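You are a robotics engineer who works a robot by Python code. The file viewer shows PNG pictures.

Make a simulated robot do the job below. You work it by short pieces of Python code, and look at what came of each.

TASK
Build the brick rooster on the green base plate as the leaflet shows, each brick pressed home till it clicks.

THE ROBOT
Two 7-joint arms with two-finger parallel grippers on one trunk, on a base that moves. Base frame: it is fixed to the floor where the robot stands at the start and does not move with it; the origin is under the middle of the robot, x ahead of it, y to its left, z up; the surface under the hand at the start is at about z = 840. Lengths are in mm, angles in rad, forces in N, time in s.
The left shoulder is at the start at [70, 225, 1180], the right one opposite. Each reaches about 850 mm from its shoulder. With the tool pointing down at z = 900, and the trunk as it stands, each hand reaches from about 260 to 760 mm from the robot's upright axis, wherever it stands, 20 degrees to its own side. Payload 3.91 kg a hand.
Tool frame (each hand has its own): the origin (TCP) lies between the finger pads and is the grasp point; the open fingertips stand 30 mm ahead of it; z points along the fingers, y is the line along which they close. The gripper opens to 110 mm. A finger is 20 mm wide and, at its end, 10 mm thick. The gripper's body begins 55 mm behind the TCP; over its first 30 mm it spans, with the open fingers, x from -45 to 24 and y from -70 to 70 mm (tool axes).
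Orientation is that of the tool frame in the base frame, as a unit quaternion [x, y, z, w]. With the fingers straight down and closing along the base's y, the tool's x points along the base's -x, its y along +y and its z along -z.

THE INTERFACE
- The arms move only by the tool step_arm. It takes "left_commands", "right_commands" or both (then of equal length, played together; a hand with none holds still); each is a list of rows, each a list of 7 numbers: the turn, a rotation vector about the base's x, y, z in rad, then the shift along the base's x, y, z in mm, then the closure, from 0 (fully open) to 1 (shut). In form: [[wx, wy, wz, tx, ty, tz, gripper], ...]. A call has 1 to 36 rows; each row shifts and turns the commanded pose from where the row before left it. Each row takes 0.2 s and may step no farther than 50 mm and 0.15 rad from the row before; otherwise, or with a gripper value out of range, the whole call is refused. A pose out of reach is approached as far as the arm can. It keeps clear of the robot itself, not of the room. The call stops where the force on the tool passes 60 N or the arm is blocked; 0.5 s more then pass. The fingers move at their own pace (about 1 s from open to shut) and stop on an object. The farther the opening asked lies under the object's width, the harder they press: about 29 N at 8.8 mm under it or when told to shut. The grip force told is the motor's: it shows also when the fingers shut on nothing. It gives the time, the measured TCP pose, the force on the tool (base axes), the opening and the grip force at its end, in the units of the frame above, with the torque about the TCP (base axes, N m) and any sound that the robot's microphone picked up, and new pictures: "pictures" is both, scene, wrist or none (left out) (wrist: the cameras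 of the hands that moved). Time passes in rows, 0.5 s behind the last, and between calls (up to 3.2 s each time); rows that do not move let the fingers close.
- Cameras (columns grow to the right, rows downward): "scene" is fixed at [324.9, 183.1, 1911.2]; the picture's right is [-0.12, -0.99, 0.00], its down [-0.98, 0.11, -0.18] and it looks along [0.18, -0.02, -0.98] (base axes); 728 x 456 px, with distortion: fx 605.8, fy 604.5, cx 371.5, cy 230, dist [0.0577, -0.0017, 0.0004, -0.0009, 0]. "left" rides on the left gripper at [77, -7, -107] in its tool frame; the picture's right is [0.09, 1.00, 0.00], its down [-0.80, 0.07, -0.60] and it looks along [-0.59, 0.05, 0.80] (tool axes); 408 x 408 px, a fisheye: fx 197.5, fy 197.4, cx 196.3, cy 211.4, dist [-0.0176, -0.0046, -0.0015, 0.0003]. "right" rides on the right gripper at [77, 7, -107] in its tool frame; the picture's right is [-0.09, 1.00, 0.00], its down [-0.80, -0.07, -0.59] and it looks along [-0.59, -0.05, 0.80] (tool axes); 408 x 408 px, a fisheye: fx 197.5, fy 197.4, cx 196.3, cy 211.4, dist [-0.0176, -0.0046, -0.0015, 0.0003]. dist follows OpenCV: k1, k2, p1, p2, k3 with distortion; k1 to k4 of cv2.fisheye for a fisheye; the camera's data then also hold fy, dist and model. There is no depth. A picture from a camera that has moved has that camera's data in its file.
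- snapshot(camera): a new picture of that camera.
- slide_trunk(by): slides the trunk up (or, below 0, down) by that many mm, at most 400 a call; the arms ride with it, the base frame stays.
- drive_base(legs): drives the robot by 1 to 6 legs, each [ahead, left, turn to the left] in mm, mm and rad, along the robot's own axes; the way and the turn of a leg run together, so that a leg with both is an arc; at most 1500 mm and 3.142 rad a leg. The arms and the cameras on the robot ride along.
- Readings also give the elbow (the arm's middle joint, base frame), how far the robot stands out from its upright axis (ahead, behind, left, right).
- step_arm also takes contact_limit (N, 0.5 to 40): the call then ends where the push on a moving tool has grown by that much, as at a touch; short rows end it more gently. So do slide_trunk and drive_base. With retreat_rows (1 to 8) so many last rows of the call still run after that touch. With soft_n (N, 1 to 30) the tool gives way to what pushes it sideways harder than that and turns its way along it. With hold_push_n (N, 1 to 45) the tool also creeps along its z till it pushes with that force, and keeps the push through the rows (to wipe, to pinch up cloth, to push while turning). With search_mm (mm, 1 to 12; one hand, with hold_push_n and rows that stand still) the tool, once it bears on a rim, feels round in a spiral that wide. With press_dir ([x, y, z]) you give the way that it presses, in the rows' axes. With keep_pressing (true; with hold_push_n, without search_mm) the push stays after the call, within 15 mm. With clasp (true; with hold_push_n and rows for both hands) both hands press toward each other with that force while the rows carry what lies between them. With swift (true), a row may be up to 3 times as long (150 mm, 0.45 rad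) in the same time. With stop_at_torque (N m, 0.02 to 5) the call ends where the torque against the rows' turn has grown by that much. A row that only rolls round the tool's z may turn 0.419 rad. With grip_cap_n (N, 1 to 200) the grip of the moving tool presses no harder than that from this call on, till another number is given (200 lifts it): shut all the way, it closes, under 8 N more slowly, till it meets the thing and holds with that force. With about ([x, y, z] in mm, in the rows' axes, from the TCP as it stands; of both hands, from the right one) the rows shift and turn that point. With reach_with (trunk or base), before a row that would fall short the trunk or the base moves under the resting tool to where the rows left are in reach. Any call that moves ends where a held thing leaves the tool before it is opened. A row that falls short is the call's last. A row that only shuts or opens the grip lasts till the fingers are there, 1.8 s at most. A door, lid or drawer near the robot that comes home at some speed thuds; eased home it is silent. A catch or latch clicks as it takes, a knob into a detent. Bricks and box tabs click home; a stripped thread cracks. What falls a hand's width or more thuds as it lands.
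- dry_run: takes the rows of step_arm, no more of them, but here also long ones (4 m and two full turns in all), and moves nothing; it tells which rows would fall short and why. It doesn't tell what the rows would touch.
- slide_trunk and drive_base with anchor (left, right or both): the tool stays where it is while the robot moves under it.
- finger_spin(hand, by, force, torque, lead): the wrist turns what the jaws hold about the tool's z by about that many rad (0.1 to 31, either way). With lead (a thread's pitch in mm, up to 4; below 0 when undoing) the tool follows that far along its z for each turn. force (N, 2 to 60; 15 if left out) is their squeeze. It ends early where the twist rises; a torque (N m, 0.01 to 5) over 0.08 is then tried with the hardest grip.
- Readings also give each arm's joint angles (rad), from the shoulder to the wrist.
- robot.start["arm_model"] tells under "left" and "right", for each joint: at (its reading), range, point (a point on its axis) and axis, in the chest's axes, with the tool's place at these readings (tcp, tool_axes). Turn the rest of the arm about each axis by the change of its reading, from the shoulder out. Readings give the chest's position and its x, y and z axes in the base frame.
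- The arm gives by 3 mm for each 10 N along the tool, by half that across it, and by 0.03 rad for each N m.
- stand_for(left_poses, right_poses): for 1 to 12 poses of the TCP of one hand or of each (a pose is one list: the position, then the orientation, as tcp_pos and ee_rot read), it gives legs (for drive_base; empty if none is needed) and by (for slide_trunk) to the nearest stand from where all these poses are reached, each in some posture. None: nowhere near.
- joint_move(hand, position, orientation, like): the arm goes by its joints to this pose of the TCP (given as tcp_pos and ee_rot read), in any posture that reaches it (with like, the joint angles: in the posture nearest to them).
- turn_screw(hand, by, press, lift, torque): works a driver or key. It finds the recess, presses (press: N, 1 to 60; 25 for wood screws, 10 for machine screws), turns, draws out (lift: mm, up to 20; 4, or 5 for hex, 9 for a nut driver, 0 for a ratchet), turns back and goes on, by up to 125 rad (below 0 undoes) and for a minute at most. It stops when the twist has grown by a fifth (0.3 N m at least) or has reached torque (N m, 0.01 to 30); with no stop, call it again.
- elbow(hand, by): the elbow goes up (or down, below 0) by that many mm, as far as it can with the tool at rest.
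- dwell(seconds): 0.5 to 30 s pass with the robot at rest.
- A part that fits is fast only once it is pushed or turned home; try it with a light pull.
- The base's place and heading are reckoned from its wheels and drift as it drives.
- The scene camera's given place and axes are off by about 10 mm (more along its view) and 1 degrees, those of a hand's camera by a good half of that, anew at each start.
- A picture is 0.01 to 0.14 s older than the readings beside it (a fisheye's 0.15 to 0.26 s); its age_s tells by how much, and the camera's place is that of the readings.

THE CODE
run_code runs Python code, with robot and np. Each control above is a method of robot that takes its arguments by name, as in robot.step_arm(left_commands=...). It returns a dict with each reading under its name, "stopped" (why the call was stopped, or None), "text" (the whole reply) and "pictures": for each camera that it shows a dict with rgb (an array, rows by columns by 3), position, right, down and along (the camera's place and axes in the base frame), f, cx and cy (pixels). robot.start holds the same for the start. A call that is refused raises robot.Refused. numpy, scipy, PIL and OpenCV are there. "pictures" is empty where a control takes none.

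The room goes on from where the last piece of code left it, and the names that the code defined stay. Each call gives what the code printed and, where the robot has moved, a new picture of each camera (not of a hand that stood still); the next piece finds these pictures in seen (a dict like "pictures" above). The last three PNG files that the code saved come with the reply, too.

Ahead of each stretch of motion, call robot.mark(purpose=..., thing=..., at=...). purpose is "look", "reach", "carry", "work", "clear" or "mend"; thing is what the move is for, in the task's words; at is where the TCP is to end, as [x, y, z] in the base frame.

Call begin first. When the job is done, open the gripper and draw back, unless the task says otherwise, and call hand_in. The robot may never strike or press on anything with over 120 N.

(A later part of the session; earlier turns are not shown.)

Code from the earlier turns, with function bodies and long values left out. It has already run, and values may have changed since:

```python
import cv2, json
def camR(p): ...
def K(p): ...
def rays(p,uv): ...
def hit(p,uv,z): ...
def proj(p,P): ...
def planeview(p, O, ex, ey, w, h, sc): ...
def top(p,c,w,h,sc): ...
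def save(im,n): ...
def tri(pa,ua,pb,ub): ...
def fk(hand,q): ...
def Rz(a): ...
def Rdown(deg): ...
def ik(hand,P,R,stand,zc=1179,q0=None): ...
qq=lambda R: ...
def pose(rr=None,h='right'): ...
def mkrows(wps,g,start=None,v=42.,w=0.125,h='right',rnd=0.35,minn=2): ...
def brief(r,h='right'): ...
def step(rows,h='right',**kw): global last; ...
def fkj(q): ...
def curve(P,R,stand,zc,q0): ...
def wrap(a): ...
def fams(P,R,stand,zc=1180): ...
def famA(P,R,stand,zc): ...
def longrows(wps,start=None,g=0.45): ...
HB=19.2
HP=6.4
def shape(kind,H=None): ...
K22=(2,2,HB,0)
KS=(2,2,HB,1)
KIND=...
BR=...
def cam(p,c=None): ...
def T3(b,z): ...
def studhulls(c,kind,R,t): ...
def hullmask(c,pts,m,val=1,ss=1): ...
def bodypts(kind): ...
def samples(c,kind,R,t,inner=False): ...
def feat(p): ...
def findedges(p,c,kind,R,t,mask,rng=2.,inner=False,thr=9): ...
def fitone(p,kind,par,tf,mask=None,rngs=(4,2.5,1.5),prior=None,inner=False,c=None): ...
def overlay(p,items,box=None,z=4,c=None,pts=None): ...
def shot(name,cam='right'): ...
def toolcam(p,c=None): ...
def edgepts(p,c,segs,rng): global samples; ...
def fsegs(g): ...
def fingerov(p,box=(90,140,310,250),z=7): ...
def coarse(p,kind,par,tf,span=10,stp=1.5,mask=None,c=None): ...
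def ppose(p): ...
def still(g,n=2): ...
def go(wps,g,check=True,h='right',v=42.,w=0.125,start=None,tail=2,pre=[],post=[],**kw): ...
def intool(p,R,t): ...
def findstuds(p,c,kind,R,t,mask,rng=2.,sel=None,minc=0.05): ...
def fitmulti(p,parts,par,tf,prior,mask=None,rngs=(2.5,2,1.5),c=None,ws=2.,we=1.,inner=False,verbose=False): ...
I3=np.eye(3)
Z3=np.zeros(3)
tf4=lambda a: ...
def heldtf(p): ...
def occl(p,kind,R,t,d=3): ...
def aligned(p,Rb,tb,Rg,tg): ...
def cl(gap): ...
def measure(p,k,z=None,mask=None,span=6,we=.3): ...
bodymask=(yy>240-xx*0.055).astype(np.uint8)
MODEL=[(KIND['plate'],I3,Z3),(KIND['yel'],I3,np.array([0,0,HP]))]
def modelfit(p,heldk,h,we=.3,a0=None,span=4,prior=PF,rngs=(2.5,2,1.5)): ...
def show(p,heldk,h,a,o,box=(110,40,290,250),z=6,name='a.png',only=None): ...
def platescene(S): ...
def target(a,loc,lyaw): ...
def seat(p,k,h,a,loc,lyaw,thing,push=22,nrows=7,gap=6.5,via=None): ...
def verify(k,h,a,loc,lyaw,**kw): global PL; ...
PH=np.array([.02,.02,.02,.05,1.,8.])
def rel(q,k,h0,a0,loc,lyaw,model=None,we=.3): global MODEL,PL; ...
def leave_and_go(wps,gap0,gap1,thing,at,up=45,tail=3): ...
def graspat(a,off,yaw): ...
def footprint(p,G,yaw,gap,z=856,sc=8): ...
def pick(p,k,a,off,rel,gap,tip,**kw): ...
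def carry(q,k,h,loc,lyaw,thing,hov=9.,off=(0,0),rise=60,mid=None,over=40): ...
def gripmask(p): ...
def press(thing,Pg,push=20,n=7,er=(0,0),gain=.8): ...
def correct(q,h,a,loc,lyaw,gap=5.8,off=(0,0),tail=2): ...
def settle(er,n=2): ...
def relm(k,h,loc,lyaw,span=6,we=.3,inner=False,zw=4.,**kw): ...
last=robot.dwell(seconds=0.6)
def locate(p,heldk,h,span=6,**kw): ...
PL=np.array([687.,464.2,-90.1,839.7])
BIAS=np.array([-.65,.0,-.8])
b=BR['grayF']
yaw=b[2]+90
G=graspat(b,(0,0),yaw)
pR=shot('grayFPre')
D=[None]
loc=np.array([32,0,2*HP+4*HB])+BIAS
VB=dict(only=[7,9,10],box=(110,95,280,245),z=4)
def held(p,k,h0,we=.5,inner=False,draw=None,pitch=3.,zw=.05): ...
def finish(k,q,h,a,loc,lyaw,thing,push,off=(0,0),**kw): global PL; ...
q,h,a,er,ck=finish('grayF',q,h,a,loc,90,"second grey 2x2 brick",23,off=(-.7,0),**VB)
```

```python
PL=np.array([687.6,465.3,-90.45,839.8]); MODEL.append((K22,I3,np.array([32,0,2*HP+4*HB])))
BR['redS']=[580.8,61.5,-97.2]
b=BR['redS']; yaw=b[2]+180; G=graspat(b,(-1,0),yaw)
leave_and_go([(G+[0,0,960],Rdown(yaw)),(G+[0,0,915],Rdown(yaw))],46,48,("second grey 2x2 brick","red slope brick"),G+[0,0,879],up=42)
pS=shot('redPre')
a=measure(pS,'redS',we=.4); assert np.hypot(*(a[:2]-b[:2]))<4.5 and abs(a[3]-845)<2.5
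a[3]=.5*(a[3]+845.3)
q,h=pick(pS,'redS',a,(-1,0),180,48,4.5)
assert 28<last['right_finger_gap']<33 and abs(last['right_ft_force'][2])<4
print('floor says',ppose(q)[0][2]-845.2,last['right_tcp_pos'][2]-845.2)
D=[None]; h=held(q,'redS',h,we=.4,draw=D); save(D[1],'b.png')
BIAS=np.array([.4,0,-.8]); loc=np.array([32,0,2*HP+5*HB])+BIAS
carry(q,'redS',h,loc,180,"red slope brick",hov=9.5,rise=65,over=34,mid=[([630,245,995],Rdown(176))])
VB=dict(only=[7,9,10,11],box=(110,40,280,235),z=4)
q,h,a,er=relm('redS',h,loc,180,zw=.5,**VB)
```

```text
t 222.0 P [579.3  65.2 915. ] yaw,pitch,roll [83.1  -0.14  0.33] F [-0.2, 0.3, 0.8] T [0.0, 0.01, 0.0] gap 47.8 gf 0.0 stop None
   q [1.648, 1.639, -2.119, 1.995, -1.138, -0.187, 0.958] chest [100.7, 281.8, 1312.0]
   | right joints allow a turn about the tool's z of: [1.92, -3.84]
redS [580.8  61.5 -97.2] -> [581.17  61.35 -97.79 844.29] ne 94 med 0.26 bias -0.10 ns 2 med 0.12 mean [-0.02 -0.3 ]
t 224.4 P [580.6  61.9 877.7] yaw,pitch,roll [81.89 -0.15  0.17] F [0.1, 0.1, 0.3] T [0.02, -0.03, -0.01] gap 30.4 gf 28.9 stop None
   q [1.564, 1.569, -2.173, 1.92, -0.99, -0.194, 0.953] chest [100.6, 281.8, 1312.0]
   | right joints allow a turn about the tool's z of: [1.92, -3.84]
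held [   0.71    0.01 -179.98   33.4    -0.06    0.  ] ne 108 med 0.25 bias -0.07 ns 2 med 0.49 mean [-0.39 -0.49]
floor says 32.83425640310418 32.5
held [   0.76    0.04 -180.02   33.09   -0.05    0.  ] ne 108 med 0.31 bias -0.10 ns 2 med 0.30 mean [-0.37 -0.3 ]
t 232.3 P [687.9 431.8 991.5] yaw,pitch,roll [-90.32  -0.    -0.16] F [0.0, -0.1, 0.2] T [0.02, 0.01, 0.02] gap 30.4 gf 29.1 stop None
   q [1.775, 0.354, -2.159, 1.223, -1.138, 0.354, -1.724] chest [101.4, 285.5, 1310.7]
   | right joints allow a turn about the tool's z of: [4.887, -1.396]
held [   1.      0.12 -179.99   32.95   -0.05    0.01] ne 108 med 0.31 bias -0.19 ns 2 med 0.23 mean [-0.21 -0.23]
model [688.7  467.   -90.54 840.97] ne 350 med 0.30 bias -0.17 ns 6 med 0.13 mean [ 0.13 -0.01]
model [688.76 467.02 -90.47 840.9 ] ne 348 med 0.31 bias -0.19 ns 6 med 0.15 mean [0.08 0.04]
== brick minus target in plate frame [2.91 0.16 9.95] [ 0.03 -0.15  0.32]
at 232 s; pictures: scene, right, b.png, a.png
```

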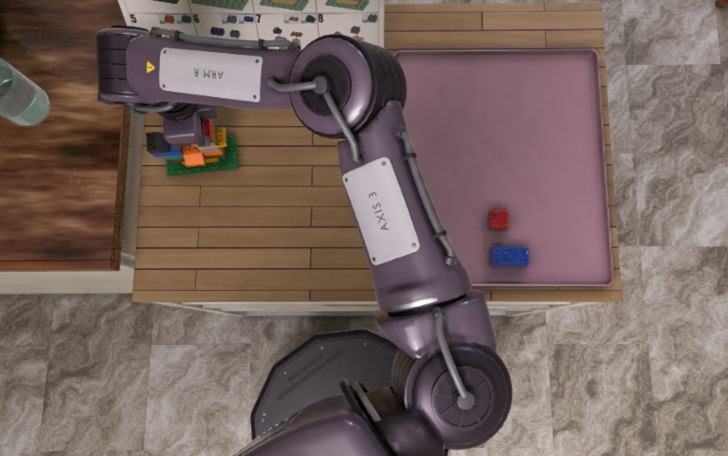

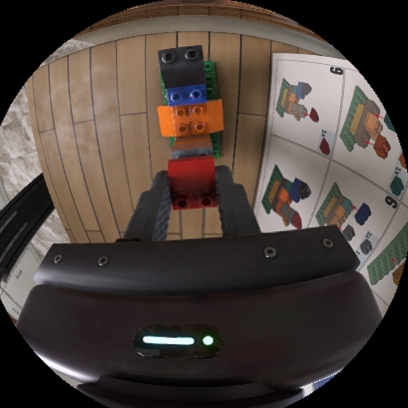

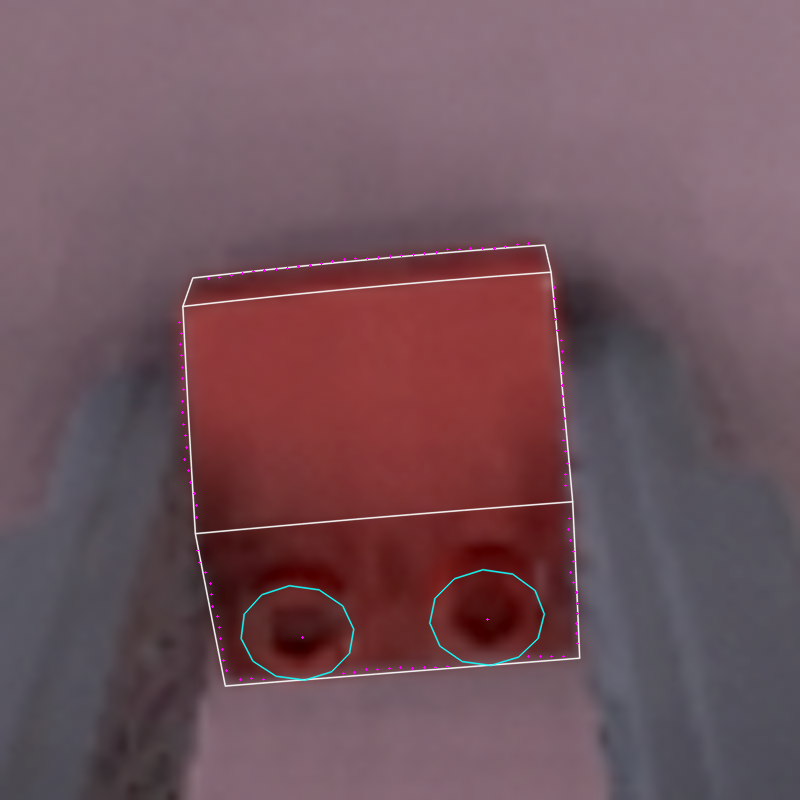

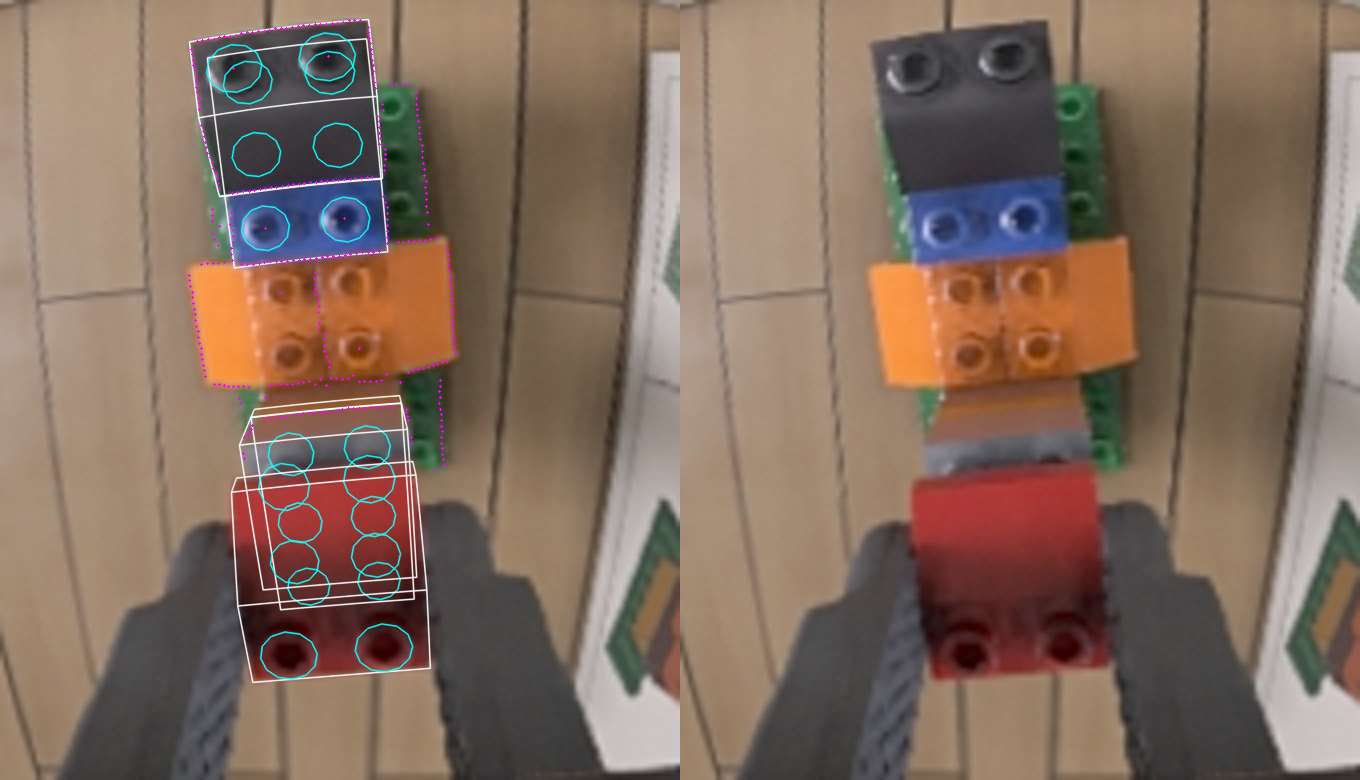

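```python
q,h,a,er,ck=finish('redS',q,h,a,loc,180,"red slope brick",22,off=(-.7,0),**VB); print(ck)
```

```text
shift [-0.53  3.91 -4.15] turn [0. 0. 0.]
t 233.1 P [686.2 435.3 987. ] yaw,pitch,roll [-90.32  -0.    -0.16] F [-0.3, 0.1, 0.0] T [-0.04, -0.02, -0.01] gap 30.4 gf 28.9 stop None
   q [1.763, 0.34, -2.161, 1.208, -1.133, 0.351, -1.721] chest [101.4, 285.8, 1310.6]
   | right joints allow a turn about the tool's z of: [4.887, -1.396]
held [   1.29    0.12 -179.99   32.93   -0.06    0.01] ne 109 med 0.39 bias -0.01 ns 2 med 0.37 mean [-0.23 -0.51]
model [688.43 468.05 -90.3  840.29] ne 342 med 0.29 bias -0.15 ns 6 med 0.15 mean [0.09 0.01]
model [688.47 468.08 -90.27 840.12] ne 341 med 0.29 bias -0.12 ns 5 med 0.09 mean [0.09 0.07]
== brick minus target in plate frame [-1.36 -0.61  5.99] [-0.15 -0.06  0.27]
t 234.0 P [687.6 433.4 983.7] yaw,pitch,roll [-90.32   0.08  -0.08] F [1.4, -0.3, 1.4] T [-0.02, -0.03, 0.01] gap 30.4 gf 29.0 stop None
   q [1.759, 0.346, -2.162, 1.208, -1.127, 0.347, -1.723] chest [101.3, 285.6, 1310.7]
   | right joints allow a turn about the tool's z of: [4.887, -1.396]
held [   0.9     0.13 -179.97   32.94   -0.04    0.01] ne 102 med 0.35 bias -0.21 ns 2 med 0.23 mean [-0.23 -0.21]
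model [686.31 467.05 -90.69 840.45] ne 349 med 0.30 bias -0.21 ns 6 med 0.08 mean [0.05 0.03]
model [686.27 467.06 -90.74 840.42] ne 348 med 0.30 bias -0.21 ns 7 med 0.09 mean [0.07 0.02]
== brick minus target in plate frame [0.3  0.63 3.47] [ 0.26 -0.11  0.24]
t 235.6 P [688.6 433.9 980.8] yaw,pitch,roll [-90.49  -0.24   0.08] F [-0.4, -4.8, 20.2] T [-0.22, -0.07, 0.01] gap 30.4 gf 29.2 stop None
   q [1.745, 0.328, -2.168, 1.18, -1.126, 0.351, -1.73] chest [99.1, 283.2, 1311.0]
   | right joints allow a turn about the tool's z of: [4.887, -1.396]
   | heard: click
held [   0.84    0.13 -179.99   32.96   -0.03    0.01] ne 108 med 0.26 bias -0.12 ns 2 med 0.25 mean [-0.25 -0.21]
model [687.56 467.71 -90.65 839.22] ne 356 med 0.32 bias -0.22 ns 6 med 0.17 mean [0.07 0.03]
model [687.56 467.72 -90.66 839.1 ] ne 366 med 0.32 bias -0.19 ns 6 med 0.12 mean [0.09 0.02]
== brick minus target in plate frame [ 0.33  0.67 -0.34] [ 0.13  0.14 -0.05]
True
at 236 s; pictures: scene, right, a.png
```

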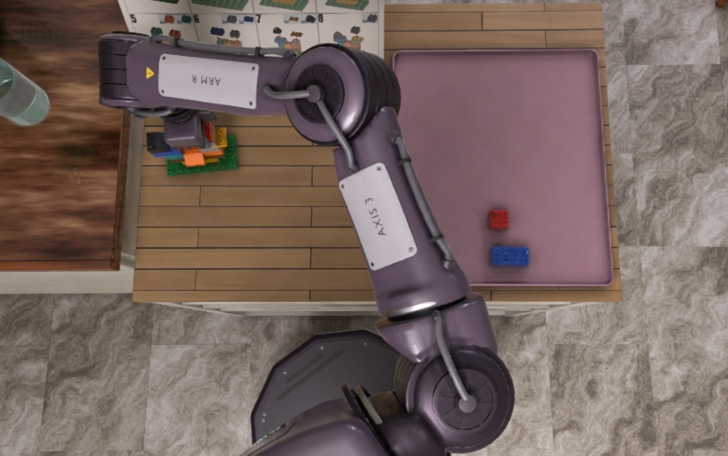

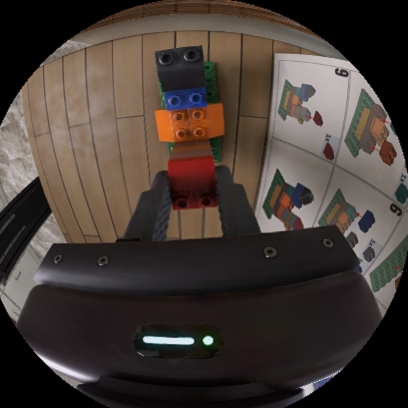

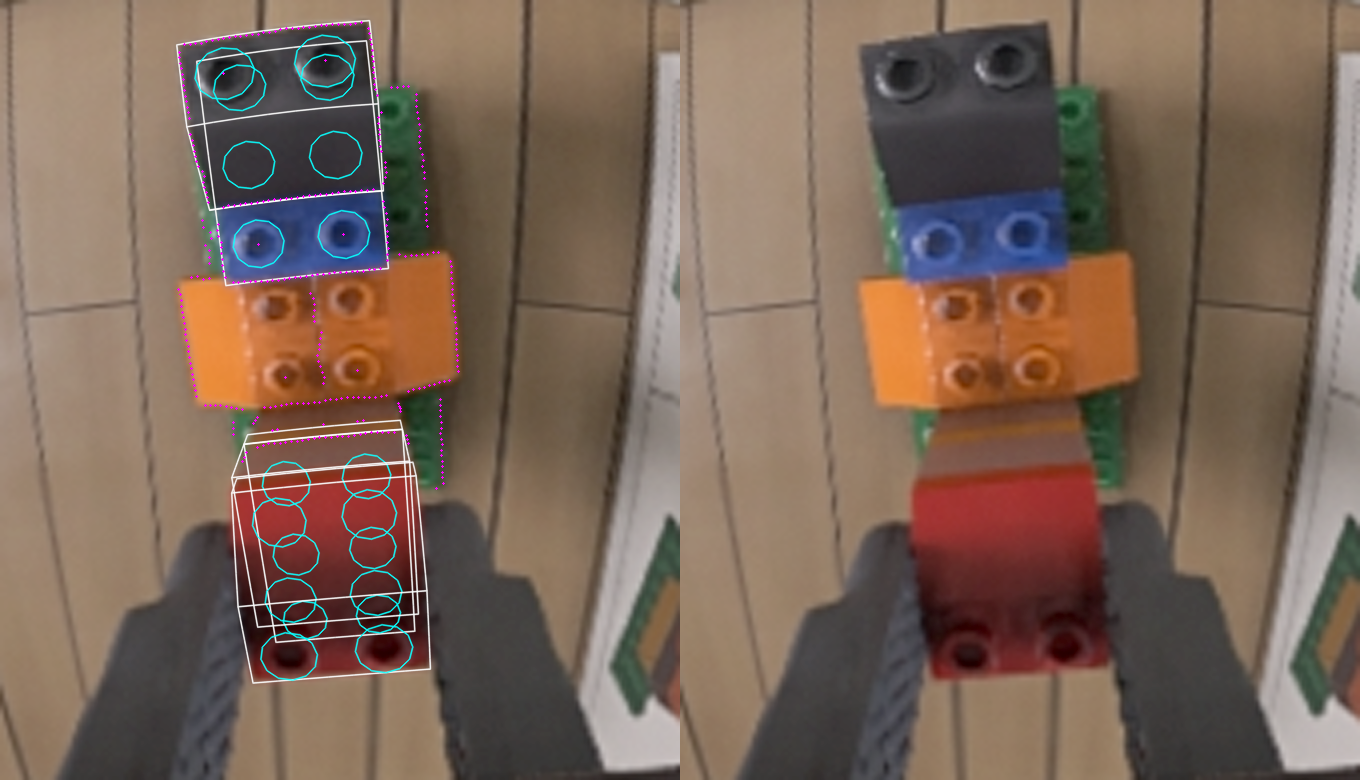

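```python
PL=np.array([687.5,467.2,-90.6,839.8]); MODEL.append((KS,Rz(np.pi),np.array([32,0,2*HP+5*HB])))
P,R=pose(); push=last['right_ft_force'][2]; g0=cl(50)
rows=mkrows([(P+[0,0,52],R),([520,385,1035],Rdown(285))],g0,start=(P,R))
for i,rw in enumerate(rows): rw[6]=g0 if i<3 else 0.
rows=[[0,0,0,0,0,float(.43*push),1],[0,0,0,0,0,0,g0]]+rows+still(0,3)
t=robot.dry_run(right_commands=rows)['text']; assert 'every row is in reach' in t,t
robot.mark(purpose="clear",thing="brick rooster",at=[520,385,1035])
step(rows)
q=shot('final'); a,o=locate(q,None,None,span=6)
u=proj(cam(q),[a[0],a[1],900])[0].astype(int); box=(max(0,u[0]-65),max(0,u[1]-70),min(408,u[0]+65),u[1]+70)
show(q,None,None,a,o,box=box,z=6)
c=cam(q); d=np.array([a[0],a[1],900])-c['position']; d/=np.linalg.norm(d); ex=np.cross(d,[0,0,1]); ex/=np.linalg.norm(ex)
im=planeview(c,[a[0],a[1],905],ex,np.cross(d,ex),200,190,5); save((255*(im/255.)**.75).astype(np.uint8),'b.png')
S=shot('sceneEnd','scene'); save(cv2.resize(S['rgb'][50:200,125:395],None,fx=5,fy=5,interpolation=cv2.INTER_CUBIC),'c.png')
```

```text
t 238.6 P [ 518.9  382.7 1034.9] yaw,pitch,roll [-75.05   0.22  -0.46] F [0.6, 0.5, -0.9] T [0.02, 0.0, 0.02] gap 110.0 gf 0.2 stop None
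   q [1.936, 0.59, -2.039, 2.012, -1.206, 0.168, -1.499] chest [100.8, 284.8, 1310.5]
   | right joints allow a turn about the tool's z of: [4.538, -1.571]
model [685.56 467.3  -90.14 840.95] ne 405 med 0.32 bias -0.21 ns 6 med 0.09 mean [ 0.11 -0.04]
model [685.53 467.31 -90.14 841.  ] ne 390 med 0.33 bias -0.22 ns 6 med 0.07 mean [ 0.11 -0.05]
at 239 s; pictures: scene, right, a.png, b.png, c.png
```

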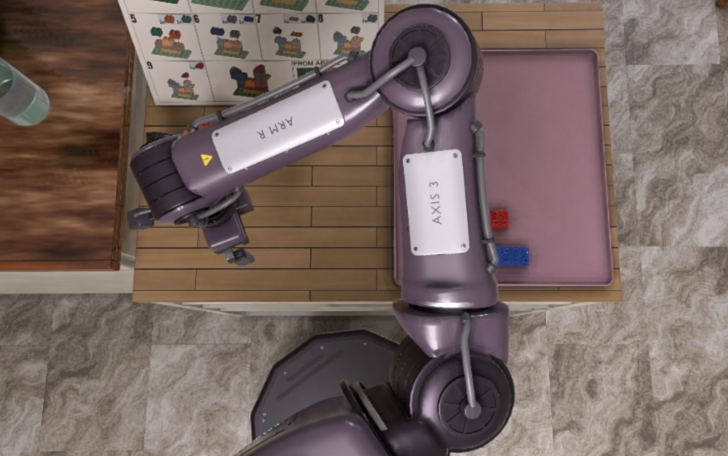

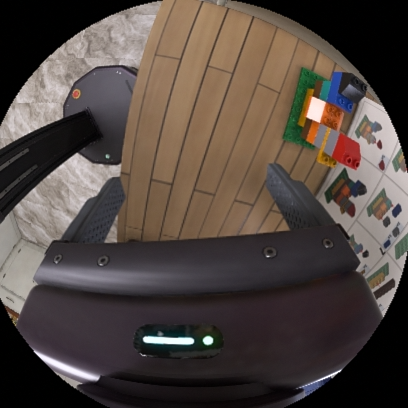

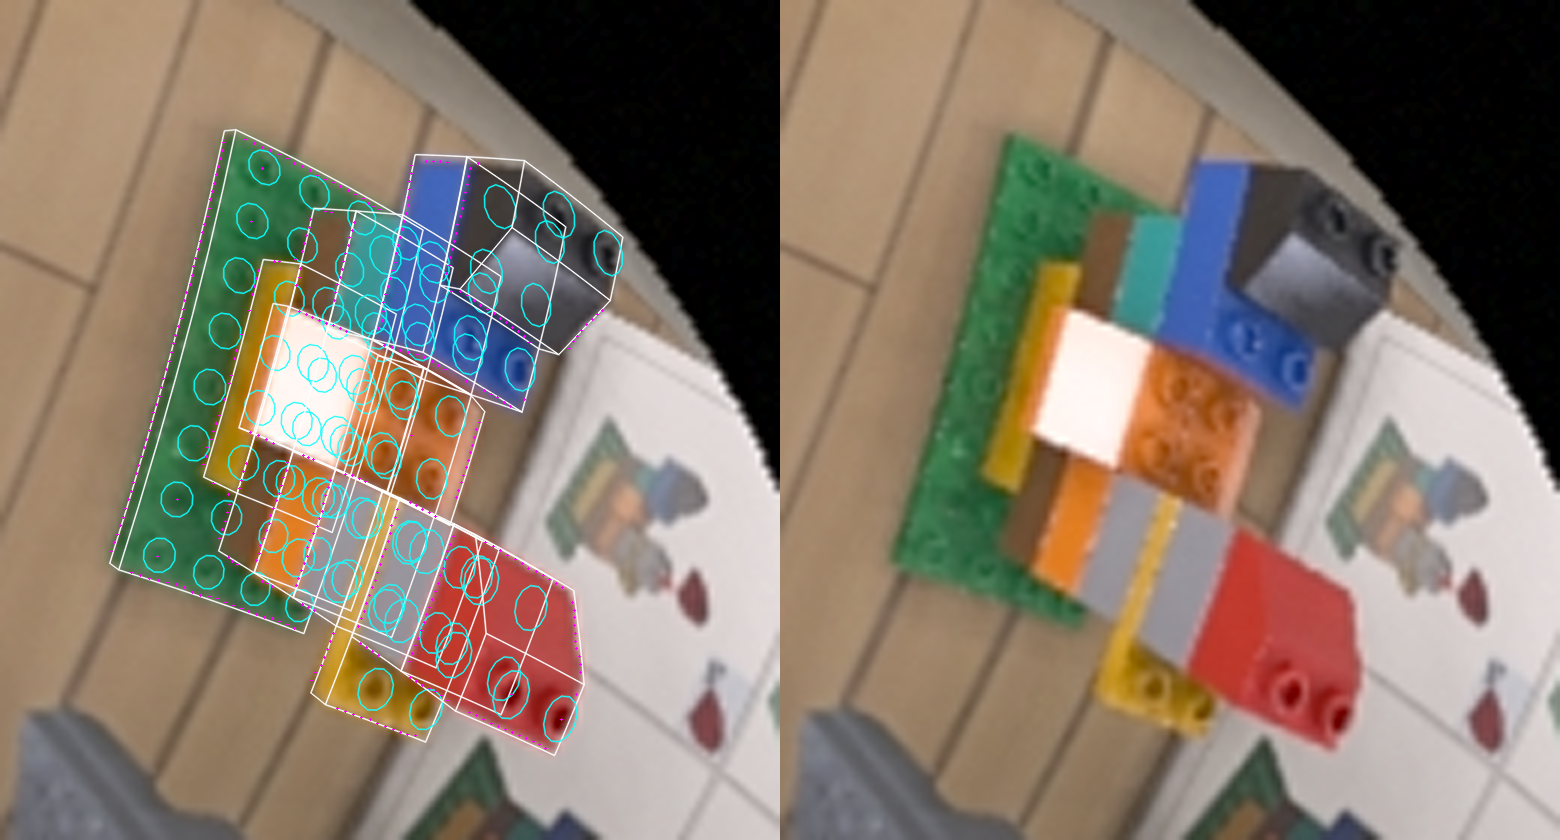

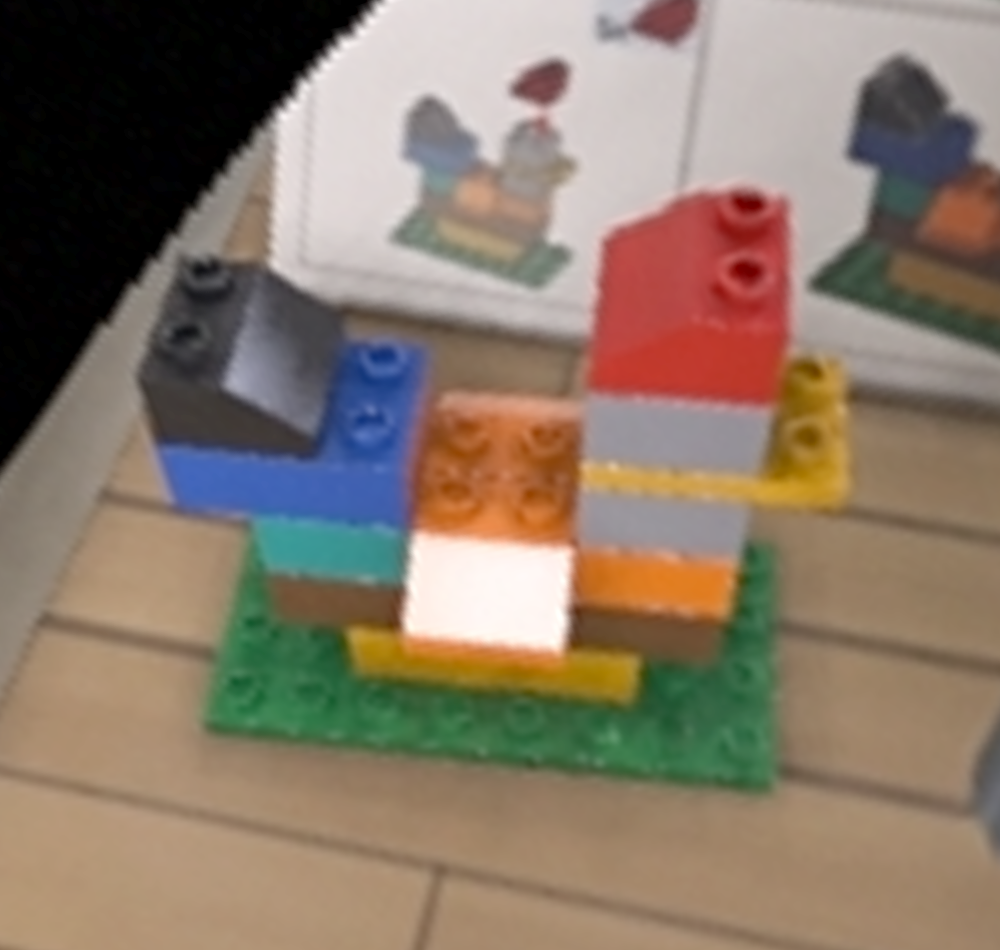

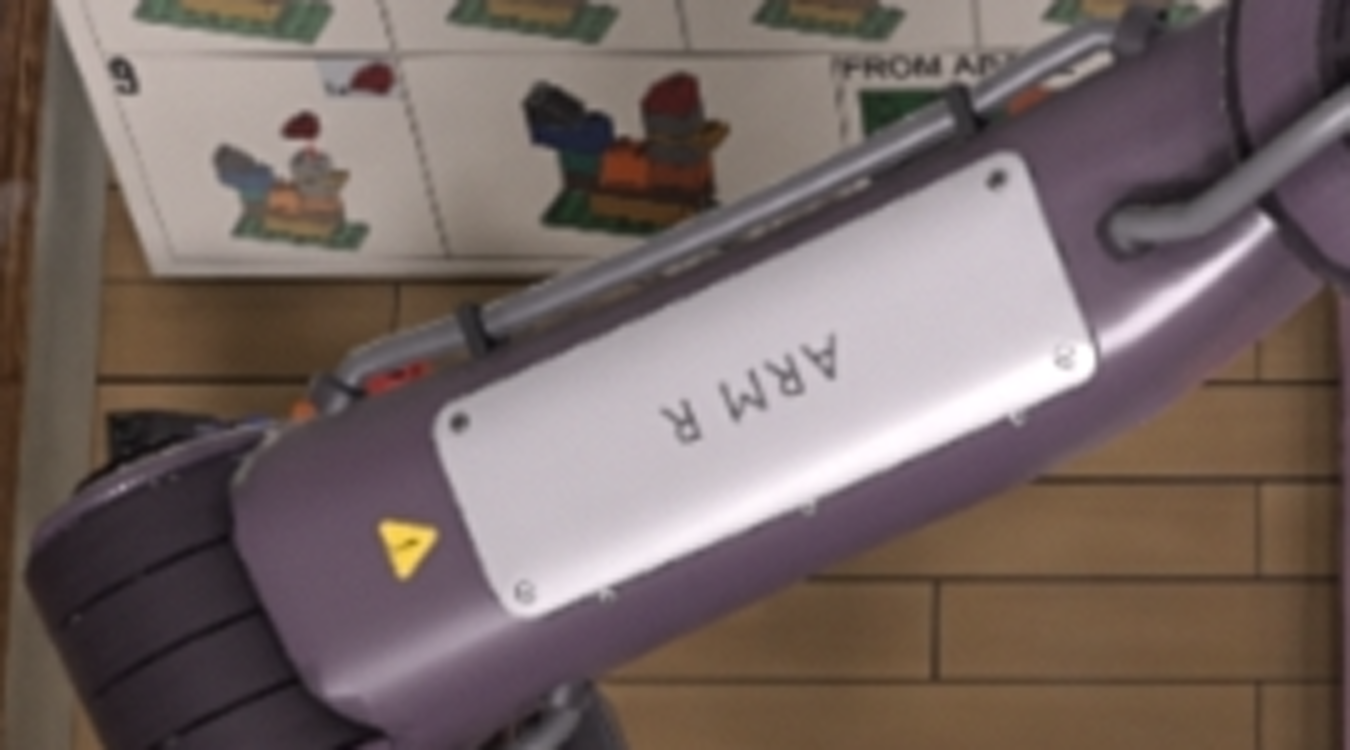

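Request:
hand_in()

```text
Handed in.
```

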